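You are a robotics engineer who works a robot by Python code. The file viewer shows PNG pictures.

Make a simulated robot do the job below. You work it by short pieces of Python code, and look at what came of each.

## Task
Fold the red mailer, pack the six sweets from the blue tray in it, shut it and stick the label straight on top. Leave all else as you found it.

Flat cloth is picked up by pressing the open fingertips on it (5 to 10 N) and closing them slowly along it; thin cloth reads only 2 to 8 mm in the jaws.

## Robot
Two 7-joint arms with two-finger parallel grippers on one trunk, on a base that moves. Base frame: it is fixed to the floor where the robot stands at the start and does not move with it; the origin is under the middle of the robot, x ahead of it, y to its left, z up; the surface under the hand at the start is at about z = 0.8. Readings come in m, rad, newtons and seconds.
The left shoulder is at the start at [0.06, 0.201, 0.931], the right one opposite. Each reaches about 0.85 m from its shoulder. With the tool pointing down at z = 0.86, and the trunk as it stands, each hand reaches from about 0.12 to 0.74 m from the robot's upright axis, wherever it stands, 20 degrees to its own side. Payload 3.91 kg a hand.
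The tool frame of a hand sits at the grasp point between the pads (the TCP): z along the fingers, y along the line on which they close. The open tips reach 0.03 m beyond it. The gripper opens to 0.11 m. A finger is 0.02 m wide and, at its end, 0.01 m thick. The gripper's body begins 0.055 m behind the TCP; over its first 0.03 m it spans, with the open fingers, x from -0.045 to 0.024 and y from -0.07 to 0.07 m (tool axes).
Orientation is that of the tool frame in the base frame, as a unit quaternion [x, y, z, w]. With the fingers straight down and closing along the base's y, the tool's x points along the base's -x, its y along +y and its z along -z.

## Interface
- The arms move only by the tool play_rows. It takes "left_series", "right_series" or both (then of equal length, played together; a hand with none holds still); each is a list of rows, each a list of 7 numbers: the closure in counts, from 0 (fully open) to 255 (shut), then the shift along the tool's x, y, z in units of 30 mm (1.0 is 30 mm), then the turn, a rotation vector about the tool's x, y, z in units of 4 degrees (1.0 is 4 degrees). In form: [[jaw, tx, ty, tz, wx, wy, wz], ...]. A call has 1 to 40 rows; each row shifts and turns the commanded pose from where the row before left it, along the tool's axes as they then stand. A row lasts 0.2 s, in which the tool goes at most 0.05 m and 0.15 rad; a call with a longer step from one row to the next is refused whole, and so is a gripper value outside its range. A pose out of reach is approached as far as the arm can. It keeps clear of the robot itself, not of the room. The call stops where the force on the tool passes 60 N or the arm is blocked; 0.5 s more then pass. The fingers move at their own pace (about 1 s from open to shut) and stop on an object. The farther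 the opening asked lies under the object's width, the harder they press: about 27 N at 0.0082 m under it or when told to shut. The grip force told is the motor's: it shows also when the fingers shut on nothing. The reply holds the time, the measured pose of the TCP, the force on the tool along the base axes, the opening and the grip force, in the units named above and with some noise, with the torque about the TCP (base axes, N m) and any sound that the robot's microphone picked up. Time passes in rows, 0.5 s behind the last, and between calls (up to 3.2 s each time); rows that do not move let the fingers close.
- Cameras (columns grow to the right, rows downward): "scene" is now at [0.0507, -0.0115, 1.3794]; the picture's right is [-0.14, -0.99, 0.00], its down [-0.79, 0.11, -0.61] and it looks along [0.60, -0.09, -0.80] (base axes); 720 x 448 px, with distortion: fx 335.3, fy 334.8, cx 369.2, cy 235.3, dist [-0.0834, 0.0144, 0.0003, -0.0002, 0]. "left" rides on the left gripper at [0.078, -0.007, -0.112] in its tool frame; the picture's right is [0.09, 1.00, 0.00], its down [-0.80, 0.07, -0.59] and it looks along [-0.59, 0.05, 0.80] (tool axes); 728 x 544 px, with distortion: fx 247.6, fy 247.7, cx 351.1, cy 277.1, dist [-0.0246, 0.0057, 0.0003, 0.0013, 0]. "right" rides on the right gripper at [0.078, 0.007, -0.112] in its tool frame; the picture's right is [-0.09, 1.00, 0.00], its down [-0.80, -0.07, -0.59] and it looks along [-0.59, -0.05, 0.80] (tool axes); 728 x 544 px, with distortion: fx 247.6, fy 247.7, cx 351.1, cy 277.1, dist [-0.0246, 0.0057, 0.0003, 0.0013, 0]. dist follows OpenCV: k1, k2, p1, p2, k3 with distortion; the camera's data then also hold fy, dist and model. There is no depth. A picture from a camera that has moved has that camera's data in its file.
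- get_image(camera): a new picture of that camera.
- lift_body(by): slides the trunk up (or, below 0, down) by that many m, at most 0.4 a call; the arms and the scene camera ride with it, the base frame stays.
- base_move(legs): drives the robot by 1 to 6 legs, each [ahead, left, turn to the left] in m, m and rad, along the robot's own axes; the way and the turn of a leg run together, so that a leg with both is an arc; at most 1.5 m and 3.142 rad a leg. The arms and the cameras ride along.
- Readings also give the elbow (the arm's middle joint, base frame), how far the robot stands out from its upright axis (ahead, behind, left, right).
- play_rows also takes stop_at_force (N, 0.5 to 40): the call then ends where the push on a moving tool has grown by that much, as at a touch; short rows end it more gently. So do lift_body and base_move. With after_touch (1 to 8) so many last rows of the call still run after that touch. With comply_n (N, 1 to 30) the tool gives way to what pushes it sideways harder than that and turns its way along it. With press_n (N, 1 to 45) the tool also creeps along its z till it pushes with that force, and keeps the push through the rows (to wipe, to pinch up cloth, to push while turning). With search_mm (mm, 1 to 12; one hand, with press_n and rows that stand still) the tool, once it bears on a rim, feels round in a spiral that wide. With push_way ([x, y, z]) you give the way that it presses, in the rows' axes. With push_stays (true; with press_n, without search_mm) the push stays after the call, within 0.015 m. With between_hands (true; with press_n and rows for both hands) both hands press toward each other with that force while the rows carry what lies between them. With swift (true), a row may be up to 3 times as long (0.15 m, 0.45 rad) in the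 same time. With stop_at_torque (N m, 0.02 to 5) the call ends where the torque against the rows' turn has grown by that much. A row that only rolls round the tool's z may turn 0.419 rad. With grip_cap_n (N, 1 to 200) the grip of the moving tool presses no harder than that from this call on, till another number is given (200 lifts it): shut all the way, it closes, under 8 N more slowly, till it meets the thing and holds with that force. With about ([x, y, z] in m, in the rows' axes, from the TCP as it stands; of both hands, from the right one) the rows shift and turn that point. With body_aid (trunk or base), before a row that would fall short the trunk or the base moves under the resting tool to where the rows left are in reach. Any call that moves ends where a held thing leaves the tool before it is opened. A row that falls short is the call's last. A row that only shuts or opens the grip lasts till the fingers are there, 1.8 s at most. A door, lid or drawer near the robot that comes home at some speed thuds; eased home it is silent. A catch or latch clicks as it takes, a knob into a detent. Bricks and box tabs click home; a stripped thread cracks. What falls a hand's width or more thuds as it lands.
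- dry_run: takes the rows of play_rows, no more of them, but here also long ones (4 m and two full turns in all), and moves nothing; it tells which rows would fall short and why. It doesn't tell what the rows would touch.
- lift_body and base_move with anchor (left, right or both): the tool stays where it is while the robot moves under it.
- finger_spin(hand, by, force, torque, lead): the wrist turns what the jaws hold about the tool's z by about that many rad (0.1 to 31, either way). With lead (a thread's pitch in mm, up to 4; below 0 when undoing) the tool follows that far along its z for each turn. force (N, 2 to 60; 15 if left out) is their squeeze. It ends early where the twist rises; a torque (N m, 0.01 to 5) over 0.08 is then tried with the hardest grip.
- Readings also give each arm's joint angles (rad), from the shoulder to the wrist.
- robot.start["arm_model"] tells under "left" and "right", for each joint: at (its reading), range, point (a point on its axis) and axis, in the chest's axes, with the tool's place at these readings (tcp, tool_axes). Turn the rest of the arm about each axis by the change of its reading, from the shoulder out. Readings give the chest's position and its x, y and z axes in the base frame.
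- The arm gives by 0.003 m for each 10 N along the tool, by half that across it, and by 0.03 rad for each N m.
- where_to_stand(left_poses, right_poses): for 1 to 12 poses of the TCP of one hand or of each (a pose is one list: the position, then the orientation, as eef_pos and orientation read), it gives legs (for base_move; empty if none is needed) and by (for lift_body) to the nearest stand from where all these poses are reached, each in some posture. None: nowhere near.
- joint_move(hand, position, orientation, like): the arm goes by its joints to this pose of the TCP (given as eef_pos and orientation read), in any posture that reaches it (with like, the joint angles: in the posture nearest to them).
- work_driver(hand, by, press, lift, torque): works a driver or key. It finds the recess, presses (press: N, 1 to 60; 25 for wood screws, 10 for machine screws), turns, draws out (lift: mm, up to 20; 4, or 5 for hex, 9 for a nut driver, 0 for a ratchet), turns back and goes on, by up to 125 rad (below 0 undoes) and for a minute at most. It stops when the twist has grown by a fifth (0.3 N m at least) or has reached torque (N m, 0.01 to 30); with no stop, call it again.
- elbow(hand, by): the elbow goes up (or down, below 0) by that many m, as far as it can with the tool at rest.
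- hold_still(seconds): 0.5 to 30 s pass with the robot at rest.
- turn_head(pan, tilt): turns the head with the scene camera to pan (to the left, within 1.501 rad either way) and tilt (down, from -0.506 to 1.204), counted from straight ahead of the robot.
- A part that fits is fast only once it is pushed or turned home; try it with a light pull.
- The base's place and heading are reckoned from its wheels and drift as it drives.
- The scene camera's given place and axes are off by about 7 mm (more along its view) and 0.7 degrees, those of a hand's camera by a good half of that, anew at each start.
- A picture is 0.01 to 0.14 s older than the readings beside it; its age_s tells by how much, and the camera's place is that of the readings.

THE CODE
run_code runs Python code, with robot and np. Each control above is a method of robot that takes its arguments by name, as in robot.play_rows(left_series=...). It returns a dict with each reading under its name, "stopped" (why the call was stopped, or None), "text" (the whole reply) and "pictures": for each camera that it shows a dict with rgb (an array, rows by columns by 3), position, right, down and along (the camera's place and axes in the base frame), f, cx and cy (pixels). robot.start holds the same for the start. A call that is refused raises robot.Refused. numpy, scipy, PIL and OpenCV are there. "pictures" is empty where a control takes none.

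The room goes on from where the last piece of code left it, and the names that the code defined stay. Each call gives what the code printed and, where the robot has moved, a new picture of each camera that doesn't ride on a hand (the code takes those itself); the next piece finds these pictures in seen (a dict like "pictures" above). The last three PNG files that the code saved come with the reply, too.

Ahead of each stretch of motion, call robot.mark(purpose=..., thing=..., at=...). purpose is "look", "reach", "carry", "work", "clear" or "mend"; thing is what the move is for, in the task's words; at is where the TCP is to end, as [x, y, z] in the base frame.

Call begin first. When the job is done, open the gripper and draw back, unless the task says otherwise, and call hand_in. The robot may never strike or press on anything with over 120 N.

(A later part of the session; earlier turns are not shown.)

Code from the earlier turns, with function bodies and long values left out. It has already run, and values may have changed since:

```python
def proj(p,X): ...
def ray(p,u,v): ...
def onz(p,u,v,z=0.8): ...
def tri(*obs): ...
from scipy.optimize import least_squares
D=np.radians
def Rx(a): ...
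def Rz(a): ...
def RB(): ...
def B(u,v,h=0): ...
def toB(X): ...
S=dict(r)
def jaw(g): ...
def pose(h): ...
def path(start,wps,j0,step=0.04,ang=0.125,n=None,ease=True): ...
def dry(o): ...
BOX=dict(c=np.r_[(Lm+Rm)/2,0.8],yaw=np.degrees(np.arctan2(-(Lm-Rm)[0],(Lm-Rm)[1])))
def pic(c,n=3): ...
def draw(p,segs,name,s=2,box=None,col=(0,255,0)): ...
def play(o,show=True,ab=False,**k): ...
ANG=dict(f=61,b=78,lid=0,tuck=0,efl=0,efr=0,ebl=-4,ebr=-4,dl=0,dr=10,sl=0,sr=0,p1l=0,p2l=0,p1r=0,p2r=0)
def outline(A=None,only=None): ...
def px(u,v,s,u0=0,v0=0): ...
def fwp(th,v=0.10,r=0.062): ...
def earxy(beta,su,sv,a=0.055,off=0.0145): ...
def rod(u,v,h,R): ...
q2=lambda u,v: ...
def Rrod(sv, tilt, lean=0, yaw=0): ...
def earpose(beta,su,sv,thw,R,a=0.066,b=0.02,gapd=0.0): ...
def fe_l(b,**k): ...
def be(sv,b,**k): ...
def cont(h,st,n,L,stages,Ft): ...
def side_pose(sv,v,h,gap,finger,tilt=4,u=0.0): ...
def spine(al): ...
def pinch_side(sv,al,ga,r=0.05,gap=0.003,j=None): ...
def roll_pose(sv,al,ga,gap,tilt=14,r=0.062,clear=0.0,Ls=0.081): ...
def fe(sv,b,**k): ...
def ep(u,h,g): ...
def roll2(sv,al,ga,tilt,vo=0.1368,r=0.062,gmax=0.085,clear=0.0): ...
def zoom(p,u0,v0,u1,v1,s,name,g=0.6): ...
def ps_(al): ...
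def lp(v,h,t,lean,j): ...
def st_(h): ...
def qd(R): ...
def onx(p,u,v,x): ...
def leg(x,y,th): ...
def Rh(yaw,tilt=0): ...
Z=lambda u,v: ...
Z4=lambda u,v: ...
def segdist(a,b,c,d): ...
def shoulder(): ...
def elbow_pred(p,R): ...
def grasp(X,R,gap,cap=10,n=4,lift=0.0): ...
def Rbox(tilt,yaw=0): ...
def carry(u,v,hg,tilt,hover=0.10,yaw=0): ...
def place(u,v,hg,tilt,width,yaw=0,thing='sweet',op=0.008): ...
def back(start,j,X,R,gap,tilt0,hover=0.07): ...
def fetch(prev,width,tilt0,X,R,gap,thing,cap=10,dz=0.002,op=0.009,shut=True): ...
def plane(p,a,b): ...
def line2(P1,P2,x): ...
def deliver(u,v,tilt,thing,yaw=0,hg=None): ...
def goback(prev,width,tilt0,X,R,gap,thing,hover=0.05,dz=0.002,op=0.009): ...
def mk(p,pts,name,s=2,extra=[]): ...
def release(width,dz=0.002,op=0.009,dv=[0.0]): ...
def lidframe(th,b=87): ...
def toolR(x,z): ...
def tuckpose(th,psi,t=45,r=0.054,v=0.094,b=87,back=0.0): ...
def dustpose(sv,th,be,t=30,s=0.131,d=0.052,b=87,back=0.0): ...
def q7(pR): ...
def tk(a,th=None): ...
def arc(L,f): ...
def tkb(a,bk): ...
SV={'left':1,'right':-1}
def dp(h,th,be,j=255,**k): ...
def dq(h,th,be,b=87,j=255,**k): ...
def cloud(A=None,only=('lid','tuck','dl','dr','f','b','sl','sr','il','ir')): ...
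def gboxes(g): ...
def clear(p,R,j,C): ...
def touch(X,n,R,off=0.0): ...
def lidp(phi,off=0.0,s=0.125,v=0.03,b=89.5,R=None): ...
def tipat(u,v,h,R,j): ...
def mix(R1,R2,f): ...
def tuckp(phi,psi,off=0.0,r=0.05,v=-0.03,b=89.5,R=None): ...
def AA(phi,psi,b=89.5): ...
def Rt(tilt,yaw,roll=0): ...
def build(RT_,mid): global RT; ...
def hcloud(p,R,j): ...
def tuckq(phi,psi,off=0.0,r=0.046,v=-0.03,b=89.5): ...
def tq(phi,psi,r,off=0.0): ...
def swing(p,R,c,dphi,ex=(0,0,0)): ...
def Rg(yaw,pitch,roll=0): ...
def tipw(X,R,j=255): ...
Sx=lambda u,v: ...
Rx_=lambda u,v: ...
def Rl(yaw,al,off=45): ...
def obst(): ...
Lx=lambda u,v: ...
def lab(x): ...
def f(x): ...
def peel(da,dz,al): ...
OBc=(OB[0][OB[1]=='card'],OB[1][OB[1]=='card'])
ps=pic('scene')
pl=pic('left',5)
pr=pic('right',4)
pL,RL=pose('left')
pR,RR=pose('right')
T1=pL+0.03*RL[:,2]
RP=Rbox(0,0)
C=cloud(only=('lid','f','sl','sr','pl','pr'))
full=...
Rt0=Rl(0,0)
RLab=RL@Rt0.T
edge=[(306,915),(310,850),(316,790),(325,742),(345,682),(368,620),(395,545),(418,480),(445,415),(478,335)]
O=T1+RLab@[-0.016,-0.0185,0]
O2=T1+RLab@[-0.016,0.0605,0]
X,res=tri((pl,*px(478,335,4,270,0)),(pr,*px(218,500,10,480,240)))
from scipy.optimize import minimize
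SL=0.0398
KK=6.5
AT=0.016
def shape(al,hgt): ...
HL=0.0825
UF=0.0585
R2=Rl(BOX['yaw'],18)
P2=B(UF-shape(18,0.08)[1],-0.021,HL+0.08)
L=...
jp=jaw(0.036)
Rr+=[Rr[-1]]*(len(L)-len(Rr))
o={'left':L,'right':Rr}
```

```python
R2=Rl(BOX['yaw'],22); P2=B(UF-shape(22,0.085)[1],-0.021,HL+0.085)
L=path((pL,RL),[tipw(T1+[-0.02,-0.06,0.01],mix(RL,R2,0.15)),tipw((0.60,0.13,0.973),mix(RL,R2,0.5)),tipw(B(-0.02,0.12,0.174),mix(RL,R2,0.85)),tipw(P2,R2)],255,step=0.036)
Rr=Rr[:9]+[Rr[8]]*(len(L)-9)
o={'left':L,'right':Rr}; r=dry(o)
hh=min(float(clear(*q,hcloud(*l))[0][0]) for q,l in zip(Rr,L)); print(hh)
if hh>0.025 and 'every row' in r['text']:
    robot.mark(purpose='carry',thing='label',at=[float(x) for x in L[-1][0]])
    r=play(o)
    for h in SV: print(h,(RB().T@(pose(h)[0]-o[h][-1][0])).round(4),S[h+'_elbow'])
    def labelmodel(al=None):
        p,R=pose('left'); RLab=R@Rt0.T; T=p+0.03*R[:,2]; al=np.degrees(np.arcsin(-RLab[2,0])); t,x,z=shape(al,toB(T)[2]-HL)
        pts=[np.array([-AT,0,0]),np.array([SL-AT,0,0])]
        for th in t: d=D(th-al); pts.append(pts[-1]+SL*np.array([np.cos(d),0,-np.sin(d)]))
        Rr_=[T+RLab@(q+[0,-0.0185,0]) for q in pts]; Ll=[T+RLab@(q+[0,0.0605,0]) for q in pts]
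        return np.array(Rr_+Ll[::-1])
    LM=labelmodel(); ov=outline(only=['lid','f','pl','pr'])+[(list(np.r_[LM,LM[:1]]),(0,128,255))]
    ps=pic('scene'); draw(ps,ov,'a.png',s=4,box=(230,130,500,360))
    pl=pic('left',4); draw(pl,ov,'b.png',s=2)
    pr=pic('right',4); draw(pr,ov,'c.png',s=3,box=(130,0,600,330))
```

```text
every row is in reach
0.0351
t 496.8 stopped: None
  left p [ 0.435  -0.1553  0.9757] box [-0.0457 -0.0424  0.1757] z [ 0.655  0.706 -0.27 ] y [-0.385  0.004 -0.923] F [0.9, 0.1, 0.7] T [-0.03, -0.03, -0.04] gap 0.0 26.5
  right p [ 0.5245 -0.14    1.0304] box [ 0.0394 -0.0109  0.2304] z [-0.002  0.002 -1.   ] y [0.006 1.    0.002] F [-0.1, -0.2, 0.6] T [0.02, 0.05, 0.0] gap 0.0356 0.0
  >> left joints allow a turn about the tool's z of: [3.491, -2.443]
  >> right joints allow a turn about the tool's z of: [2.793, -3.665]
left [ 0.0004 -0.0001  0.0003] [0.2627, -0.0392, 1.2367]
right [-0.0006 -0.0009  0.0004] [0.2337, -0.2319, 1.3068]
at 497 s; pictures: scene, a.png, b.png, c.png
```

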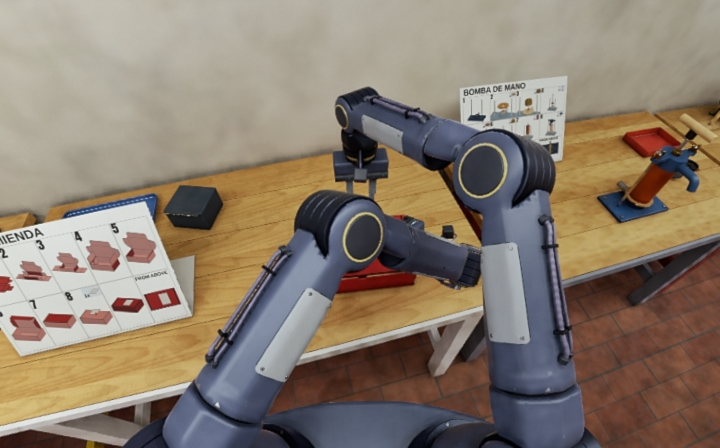

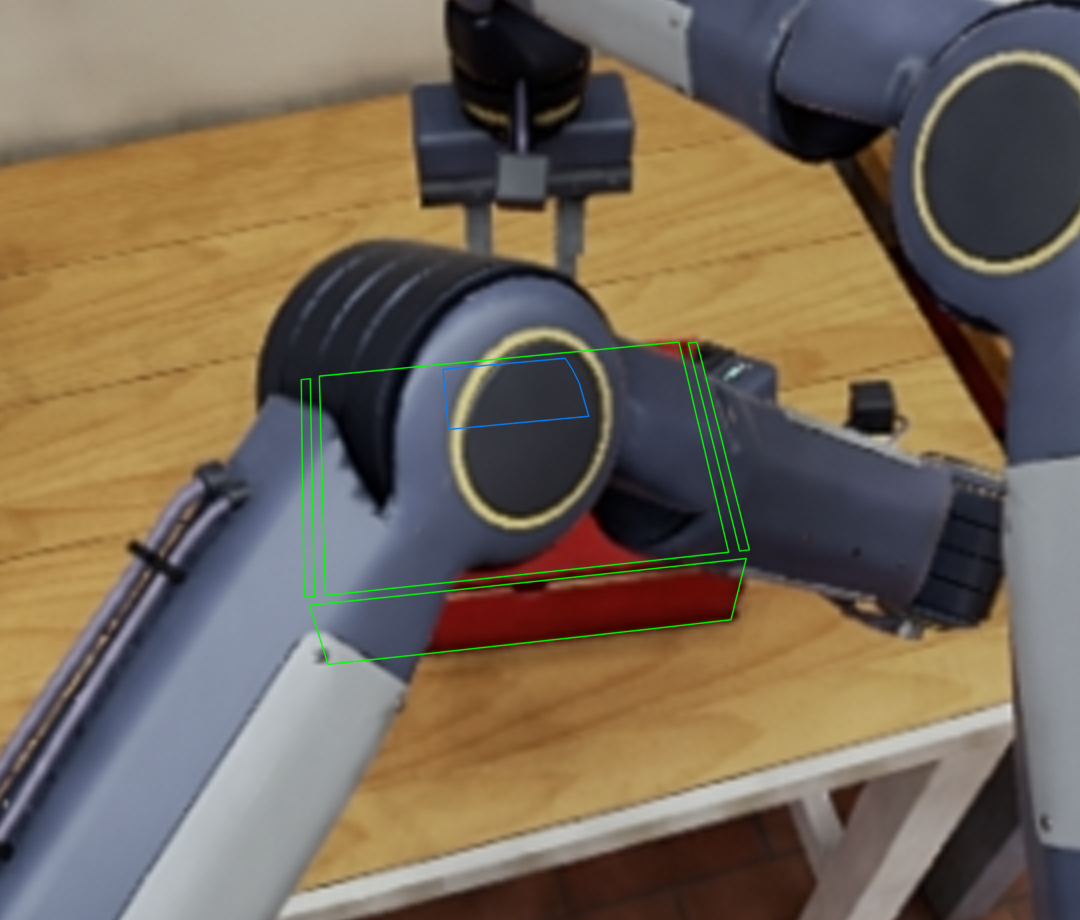

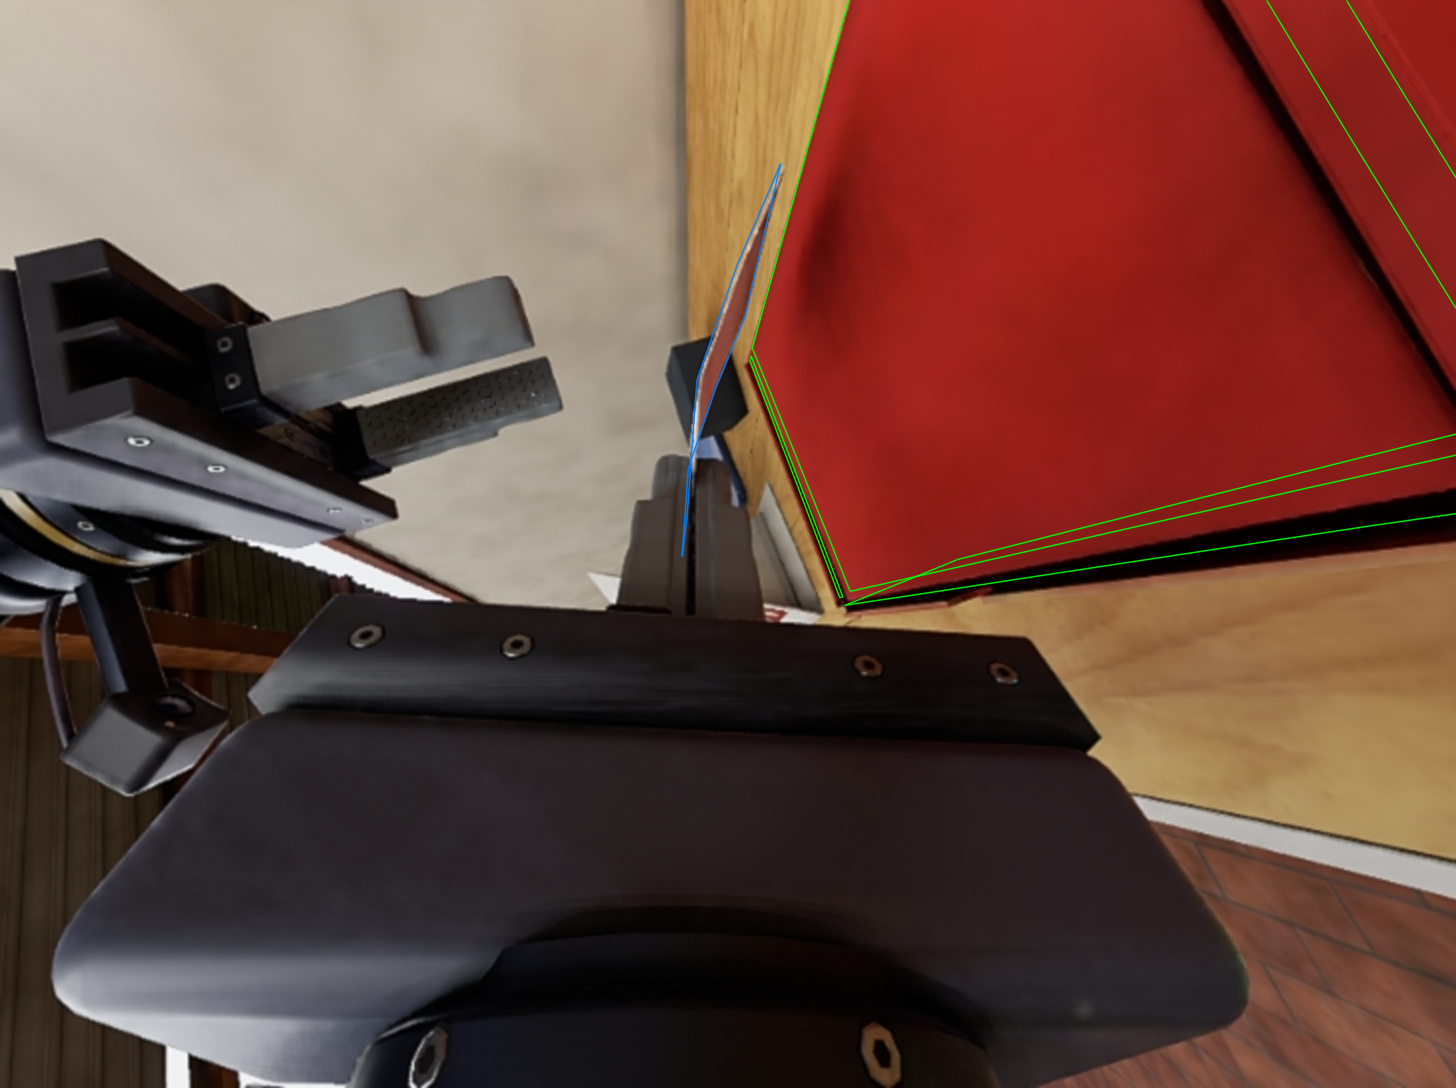

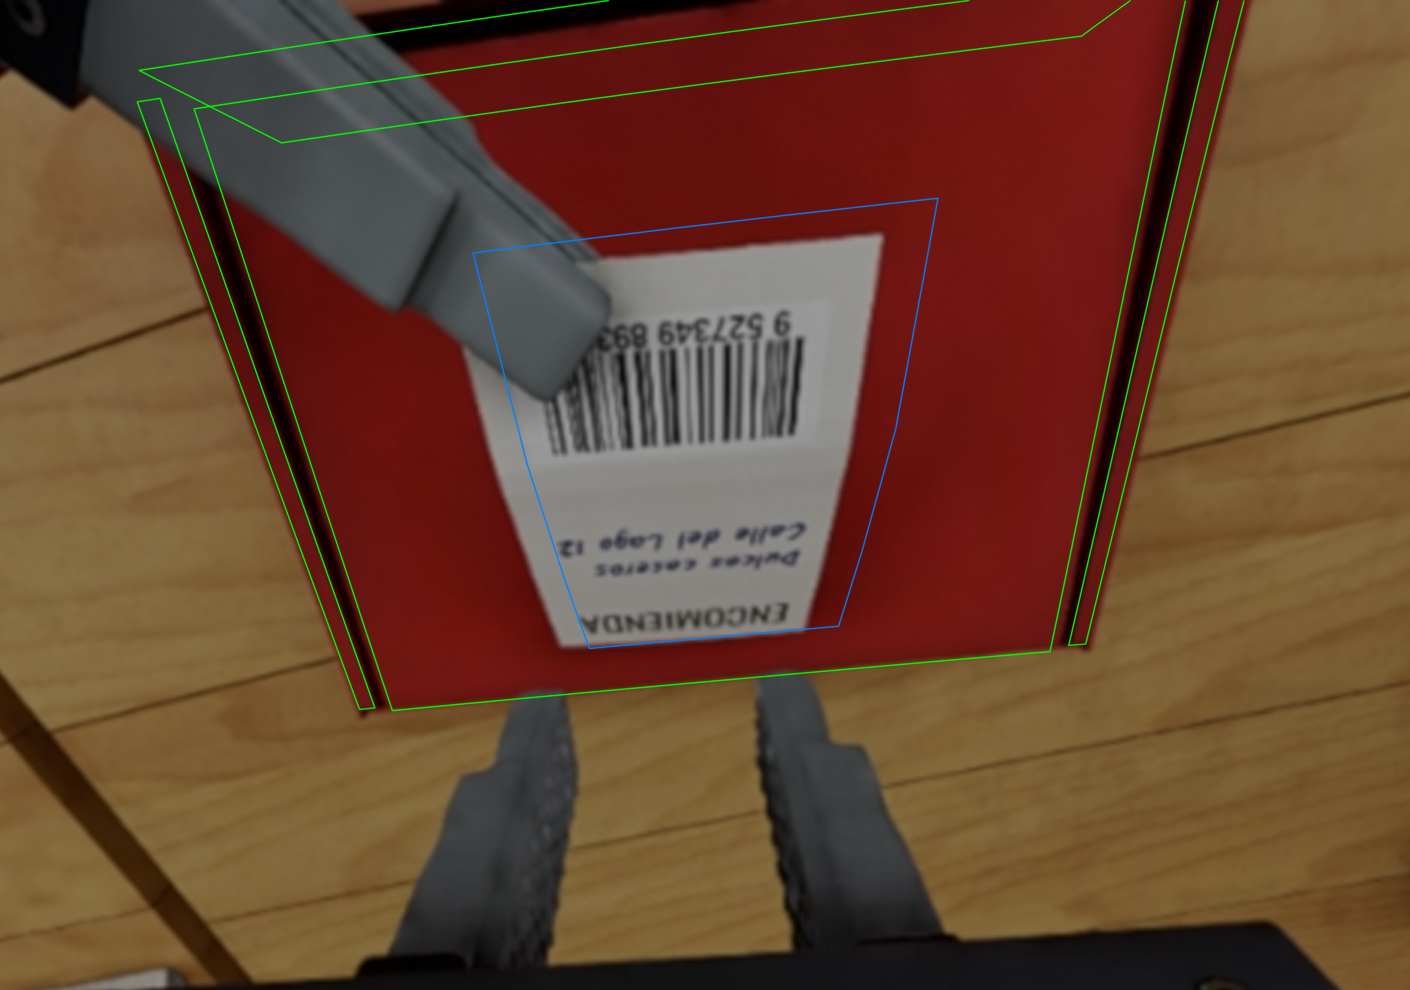

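```python
zoom(pr,130,0,600,260,3,'a.png',0.6)
zoom(pl,340,0,728,330,4,'b.png',0.8)
def onh(p,uv,h): return toB(onz(p,*uv,0.8+h))
Rp=lambda u,v:px(u,v,3,130,0)
for nm,uv,h in (('backR outer',(358,716),.083),('backL outer',(1090,651),.083),('lid backR',(389,708),.083),('lid backL',(1052,648),.083),('lid left edge',(1185,0),.081),('wall in',(1216,0),.083),('wall out',(1251,0),.083),('lid front',(400,53),.0805),('lid front',(757,0),.0805),('R wall out',(160,150),.083),('R lid edge',(222,197),.081),('fw in',(365,14),.082)):
    print(nm,onh(pr,Rp(*uv),h).round(4))
for nm,uv,h in (('lid front',(1456,490),.0805),('lid front',(1100,560),.0805),('fw in',(1456,540),.082),('fw in',(1100,578),.082),('lid R',(1203,0),.082),('lid R',(1456,395),.081),('wall in',(1228,0),.083),('wall out',(1362,0),.083),('back',(848,0),.083),('back',(752,350),.083)):
    print('L',nm,onh(pl,Z(*uv),h).round(4))
```

```text
backR outer [ 0.0864 -0.1348  0.083 ]
backL outer [0.0866 0.1354 0.083 ]
lid backR [ 0.0843 -0.122   0.083 ]
lid backL [0.0842 0.1214 0.083 ]
lid left edge [-0.077   0.1204  0.081 ]
wall in [-0.076   0.1267  0.083 ]
wall out [-0.0752  0.1348  0.083 ]
lid front [-0.086  -0.0665  0.0805]
lid front [-0.0864  0.02    0.0805]
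R wall out [-0.0748 -0.1319  0.083 ]
R lid edge [-0.0645 -0.1211  0.081 ]
fw in [-0.0929 -0.0724  0.082 ]
L lid front [-0.0865 -0.1146  0.0805]
L lid front [-0.0879 -0.0566  0.0805]
L fw in [-0.093  -0.1133  0.082 ]
L fw in [-0.0922 -0.056   0.082 ]
L lid R [-0.0063 -0.1176  0.082 ]
L lid R [-0.0741 -0.1189  0.081 ]
L wall in [-0.0102 -0.1201  0.083 ]
L wall out [-0.0244 -0.1286  0.083 ]
L back [ 0.0848 -0.0612  0.083 ]
L back [0.0843 0.1205 0.083 ]
at 497 s; pictures: a.png, b.png
```

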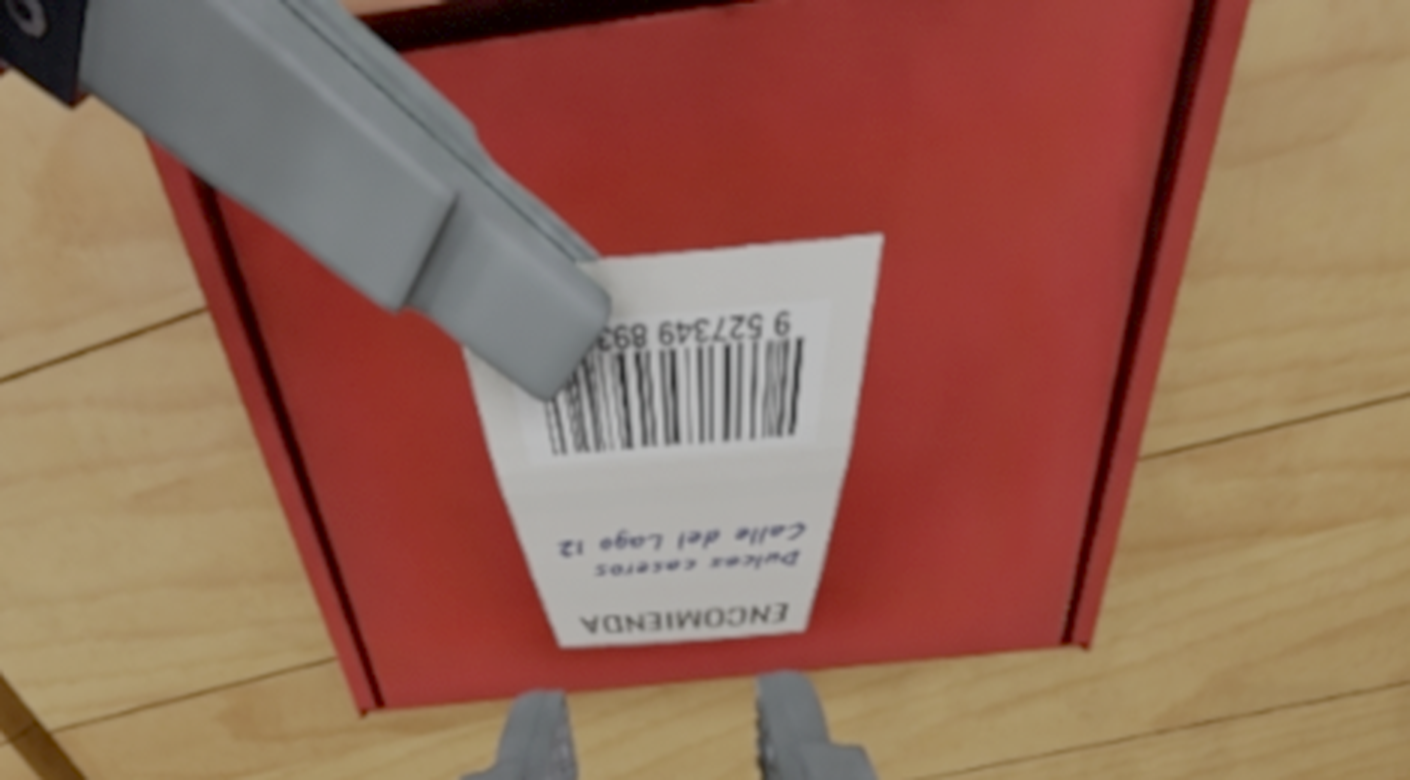

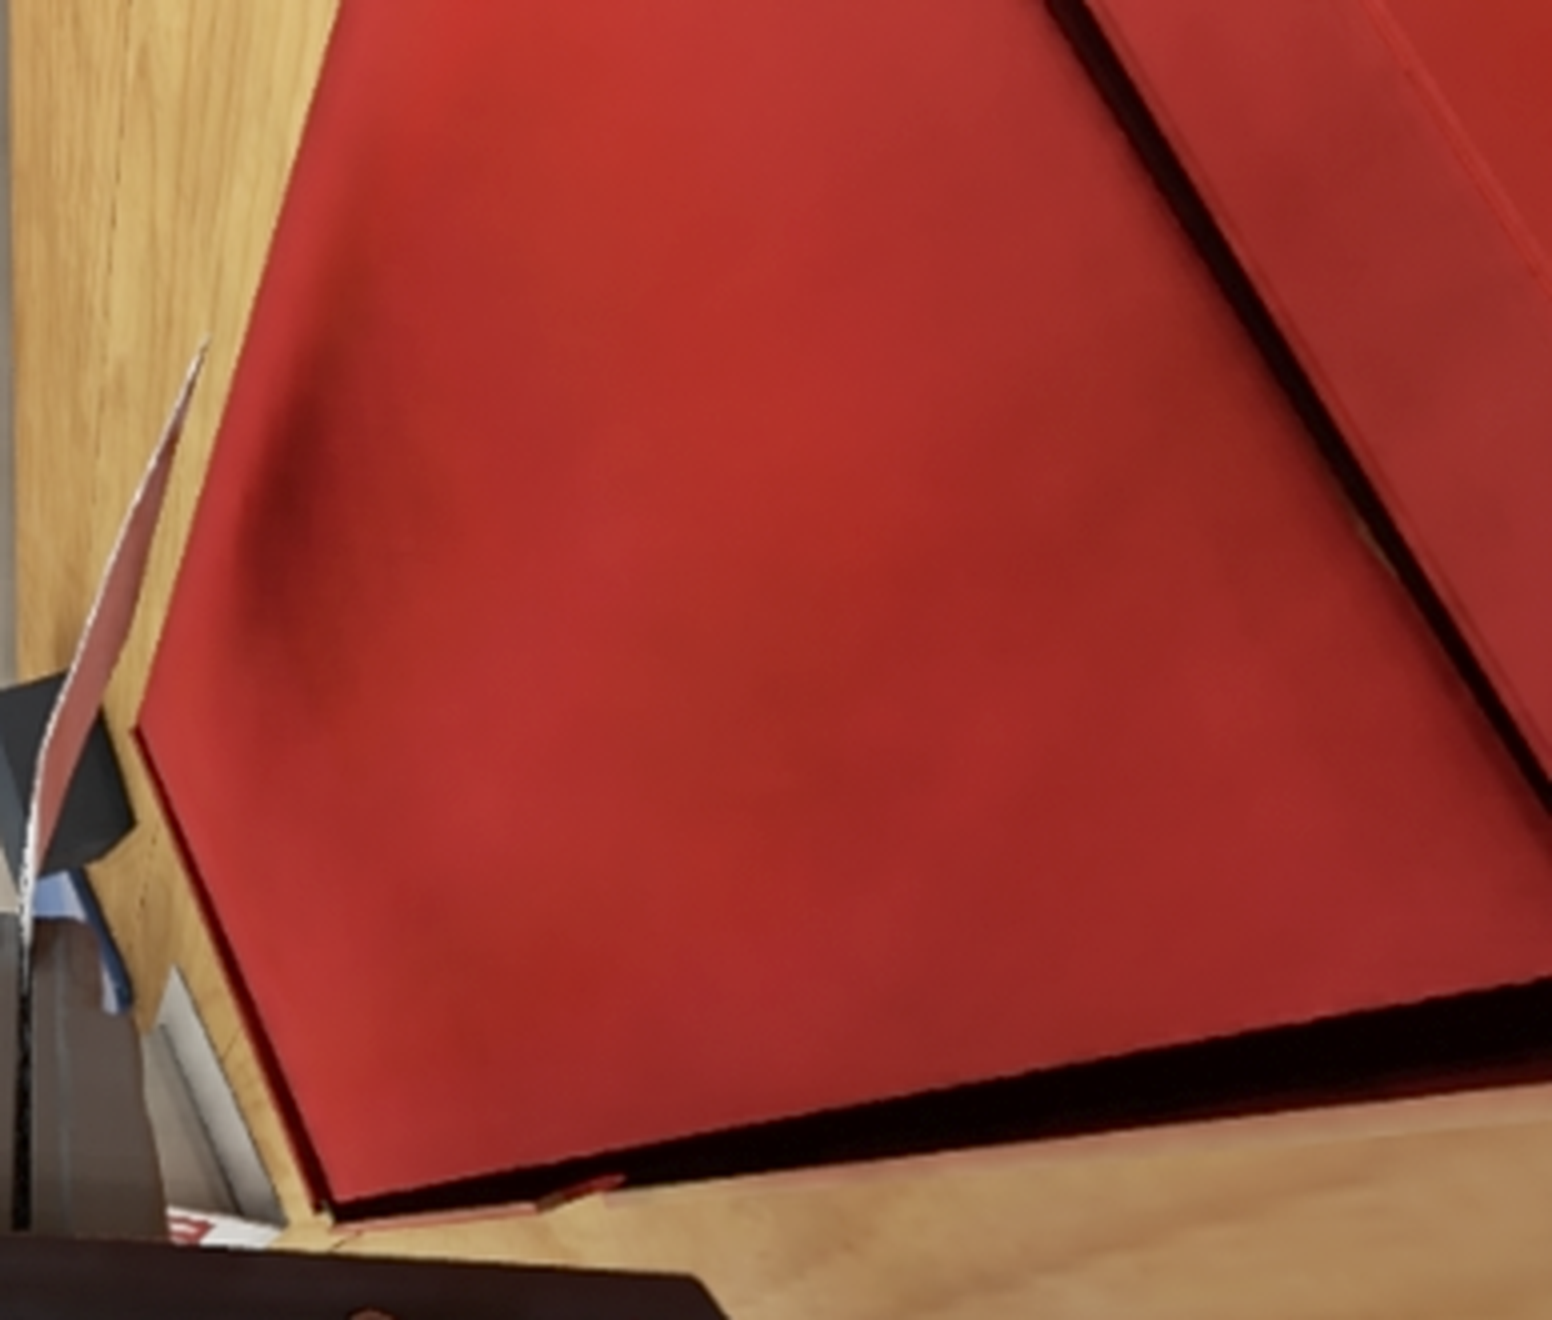

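```python
LM=labelmodel(); TB=toB(pose('left')[0]+0.03*pose('left')[1][:,2]); print(TB); 
LMb=np.array([toB(q) for q in LM]); print(LMb.round(4))
def moved(x):
    Y=(LMb-TB)@(Rz(x[2])@Rx(x[4])).T+TB+[x[0],x[1],x[3]]; return np.array([B(*y) for y in Y])
def dline(P,Q,uv):
    a,b=proj(pr,P)[0],proj(pr,Q)[0]; d=(b-a)/np.linalg.norm(b-a); return (np.array(uv)-a)@[-d[1],d[0]]
def f(x):
    M=moved(x); r=[proj(pr,M[7])[0]-Rp(883,234),proj(pr,M[4])[0]-Rp(806,631),proj(pr,M[3])[0]-Rp(561,648)]
    r+=[[dline(M[0],M[7],Rp(600,260)),dline(M[0],M[1],Rp(463,347)),dline(M[0],M[1],Rp(492,455)),dline(M[7],M[6],Rp(855,425)),dline(M[1],M[2],Rp(520,540)),x[3]*300,x[4]*0.5]]
    return np.concatenate(r)
s=least_squares(f,np.zeros(5),x_scale=[.001,.001,1,.001,1]); print(s.x.round(4),s.fun.round(1))
M=moved(s.x); print(np.array([toB(q) for q in M]).round(4))
for uv,h in (((883,234),0.1735),((600,260),0.1735),((806,631),0.109),((561,648),0.109)): print(onh(pr,Rp(*uv),h).round(4))
```

```text
[-0.02610774 -0.02117763  0.16758711]
[[-0.0409 -0.0397  0.1737]
 [-0.0042 -0.0397  0.1584]
 [ 0.0277 -0.0397  0.1346]
 [ 0.0582 -0.0398  0.109 ]
 [ 0.0585  0.0392  0.1092]
 [ 0.028   0.0393  0.1348]
 [-0.004   0.0393  0.1586]
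 [-0.0407  0.0393  0.1739]]
[ 0.0024 -0.0076 -1.2464 -0.0056 -0.193 ] [ 0.3 -0.3 -0.5  0.8  0.4  0.8  0.4 -0.1  0.  -0.3  0.2 -1.7 -0.1]
[[-0.039  -0.0469  0.1682]
 [-0.0022 -0.0479  0.1528]
 [ 0.0297 -0.0487  0.1291]
 [ 0.0602 -0.0494  0.1035]
 [ 0.0621  0.0295  0.1035]
 [ 0.0316  0.0303  0.129 ]
 [-0.0003  0.0311  0.1528]
 [-0.037   0.032   0.1681]]
[-0.0368  0.0306  0.1735]
[-0.0378 -0.018   0.1735]
[0.0591 0.0291 0.109 ]
[ 0.0572 -0.0487  0.109 ]
at 497 s; pictures: none, as the robot has not moved
```

```python
ANG['f']=84.3; C=cloud(only=('lid','f','sl','sr','pl','pr'))
YW=BOX['yaw']+1.2; VT=-0.0212+0.0078; UF2=0.0585-0.002-0.002
def lay(al,hg,j=255):
    t,x,z=shape(al,hg); return tipw(B(UF2-x,VT,HL+hg),Rl(YW,al),j)
seq=[(22,0.081),(22,0.072),(22.3,0.063),(23,0.056),(24,0.049),(25.5,0.042),(27.5,0.035),(29.5,0.029),(31.5,0.0235),(33,0.0195),(33.5,0.0175)]
L=[lay(*q) for q in seq]
pL,RL=pose('left'); w=[0.55,0.12]+[0]*(len(L)-2); d0=pL-lay(22,0.085)[0]
L=[(q[0]+d0*k,mix(q[1],RL,k),255) for q,k in zip(L,w)]
for (al,hg),q in zip(seq,L):
    t,x,z=shape(al,hg); print(al,hg,t.round(1),toB(q[0]+0.03*q[1][:,2]).round(4),np.round(z,4),[(float(a),b,str(c)) for a,b,c in clear(*q,C)[:3]])
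pR,RR=pose('right')
q1=tipw(B(0.038,0,0.115),RP,jp); q2=tipw(B(0.038,0,0.083),RP,jp)
print(clear(*q1,hcloud(*L[-1]))[:2],clear(*q2,hcloud(*L[-1]))[:2])
dry({'left':L+[L[-1]]*2,'right':[(pR,RR,jp)]*len(L)+[q1,q2]})
```

```text
22 0.081 [36.1 39.5] [-0.0281 -0.0177  0.1635] [0.0721 0.0486 0.0233] [(0.0323, 'body', 'f'), (0.0676, 'cam', 'sr'), (0.0696, 'fin+1', 'lid')]
22 0.072 [36.1 39.5] [-0.0299 -0.0143  0.1545] [0.0631 0.0396 0.0143] [(0.023, 'body', 'f'), (0.0581, 'cam', 'pr'), (0.0606, 'fin+1', 'lid')]
22.3 0.063 [36.3 39.7] [-0.0302 -0.0134  0.1455] [0.054  0.0304 0.005 ] [(0.0143, 'body', 'f'), (0.0496, 'cam', 'sr'), (0.0516, 'fin+1', 'lid')]
23 0.056 [34.8 37.1] [-0.0318 -0.0134  0.1385] [0.0467 0.024  0.    ] [(0.0087, 'body', 'f'), (0.0436, 'cam', 'pr'), (0.0449, 'fin+1', 'lid')]
24 0.049 [30.  29.2] [-0.0365 -0.0134  0.1315] [0.0393 0.0194 0.    ] [(0.0082, 'body', 'f'), (0.0378, 'cam', 'pr'), (0.0383, 'fin+1', 'lid')]
25.5 0.042 [25.5 21.5] [-0.0399 -0.0134  0.1245] [0.0318 0.0146 0.    ] [(0.0101, 'body', 'f'), (0.0314, 'tip+1', 'lid'), (0.0318, 'fin+1', 'lid')]
27.5 0.035 [21.3 13.9] [-0.0423 -0.0134  0.1175] [0.024  0.0096 0.    ] [(0.0112, 'body', 'f'), (0.0244, 'tip+1', 'lid'), (0.0254, 'fin+1', 'lid')]
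29.5 0.029 [17.7  7.4] [-0.0436 -0.0134  0.1115] [0.0173 0.0052 0.    ] [(0.0113, 'body', 'f'), (0.0183, 'tip+1', 'lid'), (0.02, 'fin+1', 'lid')]
31.5 0.0235 [14.5  1.6] [-0.0441 -0.0134  0.106 ] [0.0111 0.0011 0.    ] [(0.0107, 'body', 'f'), (0.0128, 'tip+1', 'lid'), (0.0152, 'fin+1', 'lid')]
33 0.0195 [9.5 0. ] [-0.0445 -0.0134  0.102 ] [0.0065 0.     0.    ] [(0.0088, 'tip+1', 'lid'), (0.0102, 'body', 'f'), (0.0117, 'fin+1', 'lid')]
33.5 0.0175 [ 6.3 -0. ] [-0.0447 -0.0134  0.1   ] [0.0044 0.     0.    ] [(0.0068, 'tip+1', 'lid'), (0.0096, 'body', 'f'), (0.0099, 'fin+1', 'lid')]
[(np.float64(0.0338), 'cam', np.str_('hand')), (np.float64(0.0595), 'body', np.str_('hand'))] [(np.float64(0.0224), 'cam', np.str_('hand')), (np.float64(0.0569), 'body', np.str_('hand'))]
every row is in reach
at 497 s; pictures: scene
```

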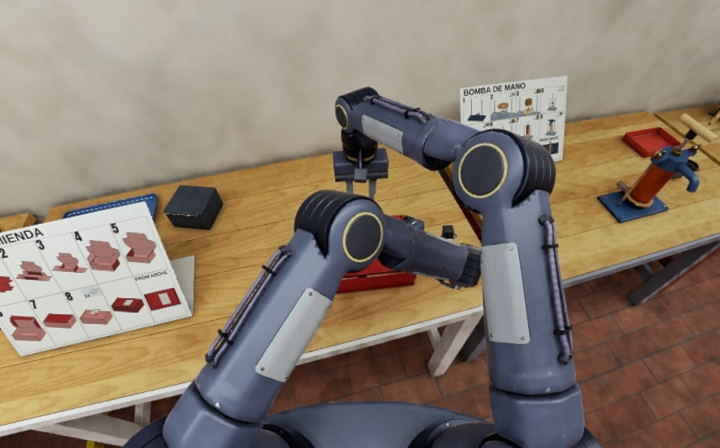

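```python
rows=L[:2]+[lay(22.2,0.067)]
robot.mark(purpose='carry',thing='label',at=[float(x) for x in rows[-1][0]])
r=play({'left':rows}); print((RB().T@(pose('left')[0]-rows[-1][0])).round(4))
TGT=[B(-0.001+a,b,HL) for a,b in ((-.0597,-.0395),(.0597,-.0395),(.0597,.0395),(-.0597,.0395),(-.0597,-.0395))]
LM=labelmodel()
pr=pic('right',4); draw(pr,[TGT],'c.png',s=4,box=(200,0,520,260))
pl=pic('left',4); draw(pl,[(list(np.r_[LM,LM[:1]]),(0,128,255))],'b.png',s=4,box=(280,20,560,320))
g=pr['rgb'].astype(int); m=((g[...,1]>85)&(abs(g[...,0]-g[...,2])<22)&(g[...,0]>=g[...,2]-2)).astype(np.uint8)
print(toB(LM[3]).round(4))
```

```text
t 497.8 stopped: None
  left p [ 0.4343 -0.1462  0.9578] box [-0.0481 -0.0335  0.1578] z [ 0.644  0.72  -0.259] y [-0.369 -0.004 -0.929] F [-0.6, 1.5, -0.5] T [0.02, 0.02, 0.02] gap 0.0 26.4
  right p [ 0.5245 -0.14    1.0304] box [ 0.0394 -0.0109  0.2304] z [-0.002  0.002 -1.   ] y [0.006 1.    0.002] F [0.0, 0.4, 0.3] T [0.01, -0.03, 0.0] gap 0.0356 0.2
  >> left joints allow a turn about the tool's z of: [3.491, -2.269]
[0.0014 0.0015 0.0003]
[ 0.0568 -0.0287  0.0927]
at 498 s; pictures: scene, c.png, b.png
```

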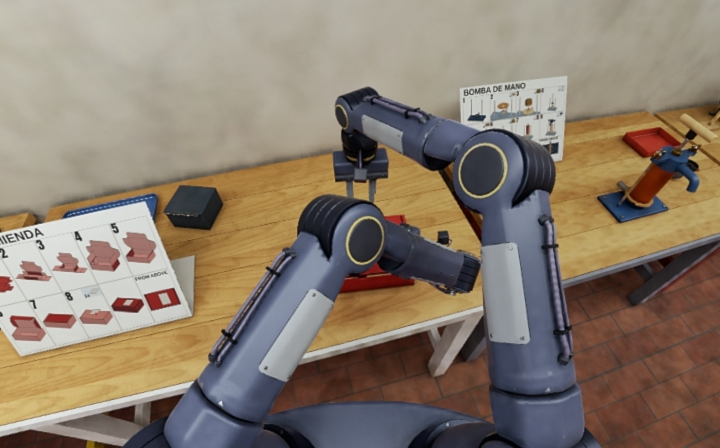

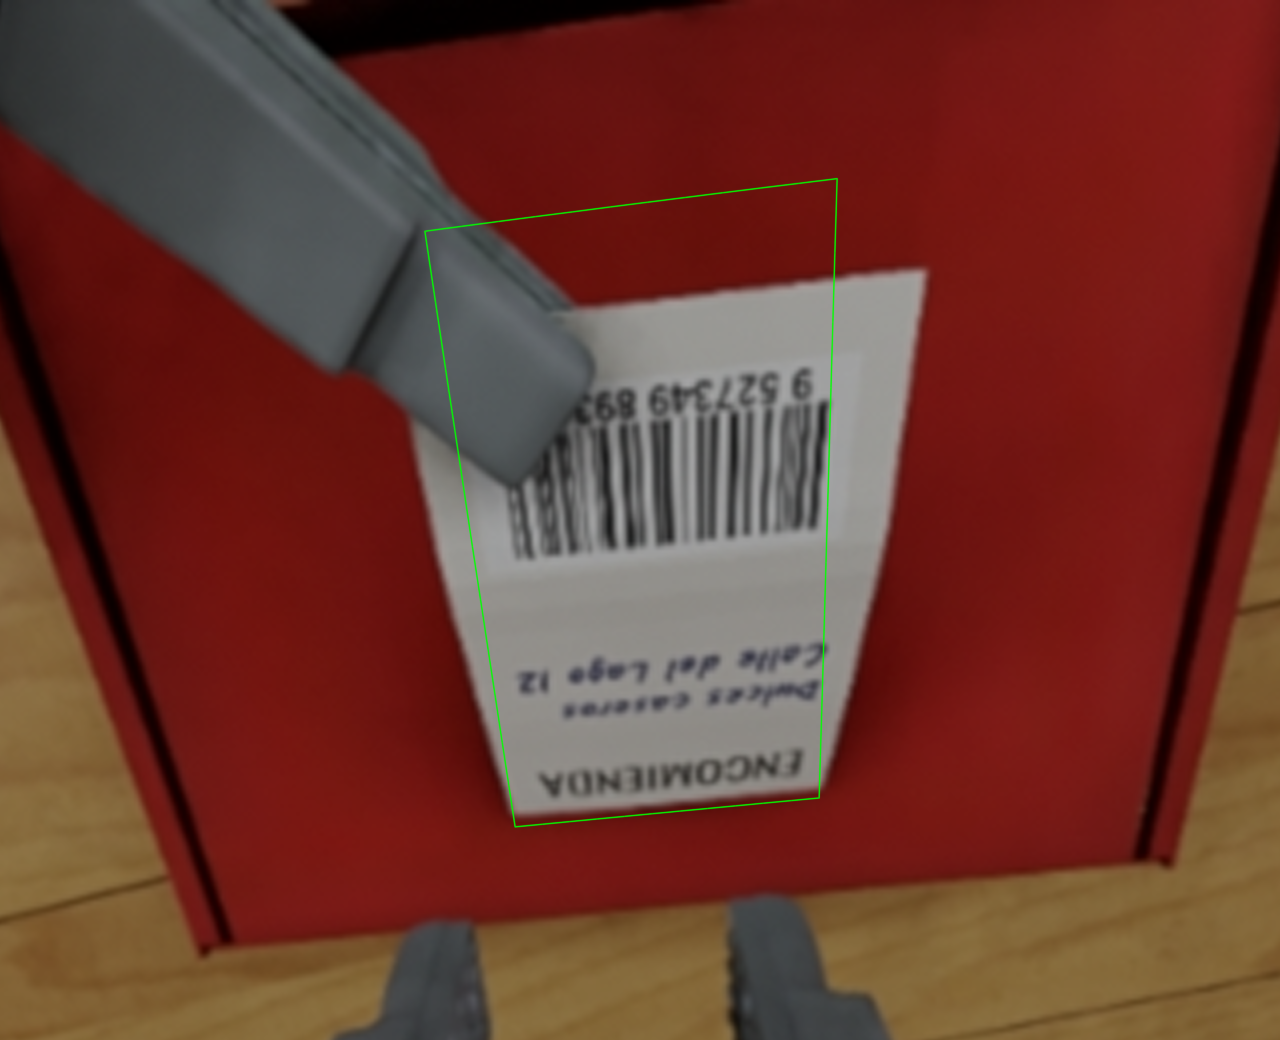

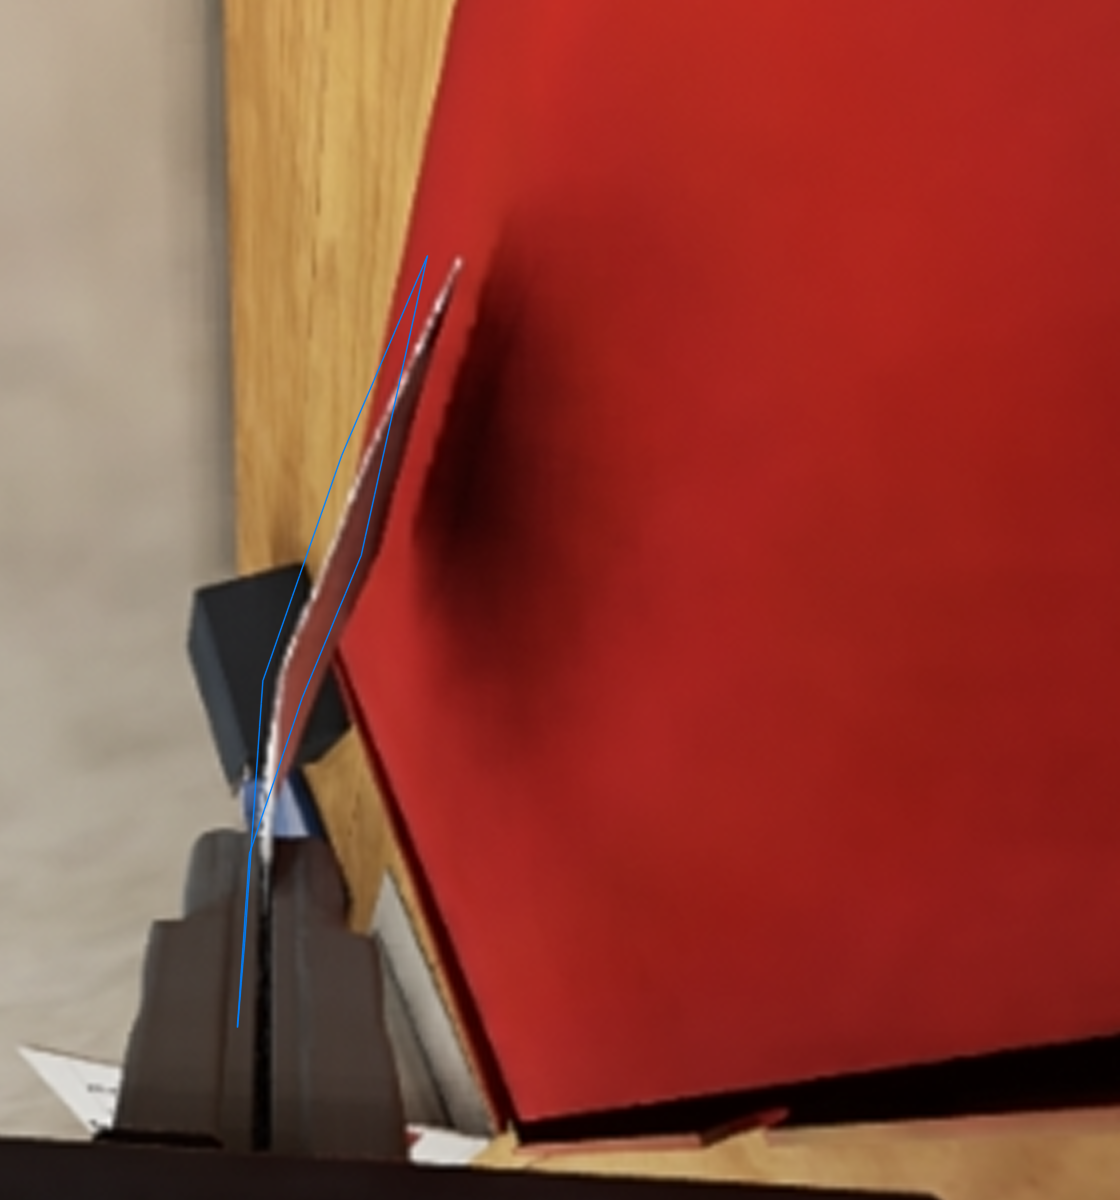

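```python
pL,RL=pose('left'); pR,RR=pose('right')
d0=RB()@np.array([0.0025,0.0012,0])
seq=[(22.4,0.063),(23,0.0565),(24,0.049),(25.5,0.042),(27.5,0.035),(29.5,0.029),(31.5,0.0235),(33,0.0195),(33.5,0.0175)]
L=[(lay(*q)[0]+d0,lay(*q)[1],255) for q in seq]
print([float(clear(*q,C)[0][0]) for q in L])
q1=tipw(B(0.036,0,0.115),RP,jp)
Rr=path((pR,RR),[q1],jp,n=len(L))
print([float(clear(*q,hcloud(*l))[0][0]) for q,l in zip(Rr,L)])
o={'left':L,'right':Rr}; r=dry(o)
if 'every row' in r['text']:
    robot.mark(purpose='carry',thing='label',at=[float(x) for x in L[-1][0]])
    r=play(o)
    for h in SV: print(h,(RB().T@(pose(h)[0]-o[h][-1][0])).round(4),S[h+'_elbow'])
    pr=pic('right',4); draw(pr,[TGT],'c.png',s=3,box=(130,0,600,330))
    pl=pic('left',4); draw(pl,[TGT],'b.png',s=4,box=(240,20,560,320))
```

```text
[0.0144, 0.0086, 0.0059, 0.0078, 0.009, 0.0092, 0.0086, 0.0081, 0.0067]
[0.0633, 0.0624, 0.063, 0.0619, 0.0553, 0.0476, 0.0394, 0.0333, 0.031]
every row is in reach
t 500.1 stopped: None
  left p [ 0.4237 -0.1463  0.909 ] box [-0.0585 -0.0356  0.109 ] z [ 0.569  0.724 -0.391] y [-0.55  -0.019 -0.835] F [0.4, 1.6, 0.2] T [-0.02, 0.03, -0.04] gap 0.0 26.3
  right p [ 0.5241 -0.1298  0.9447] box [ 0.0372 -0.0009  0.1447] z [ 0.006  0.001 -1.   ] y [-0.002  1.     0.001] F [-0.9, 0.9, 0.2] T [0.03, 0.01, 0.0] gap 0.0356 0.1
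  >> left joints allow a turn about the tool's z of: [3.491, -2.443]
  >> right joints allow a turn about the tool's z of: [2.618, -3.665]
left [ 0.0009 -0.0018 -0.0027] [0.2782, -0.041, 1.2024]
right [ 0.0012 -0.0009 -0.0003] [0.2498, -0.2264, 1.2742]
at 500 s; pictures: scene, c.png, b.png
```

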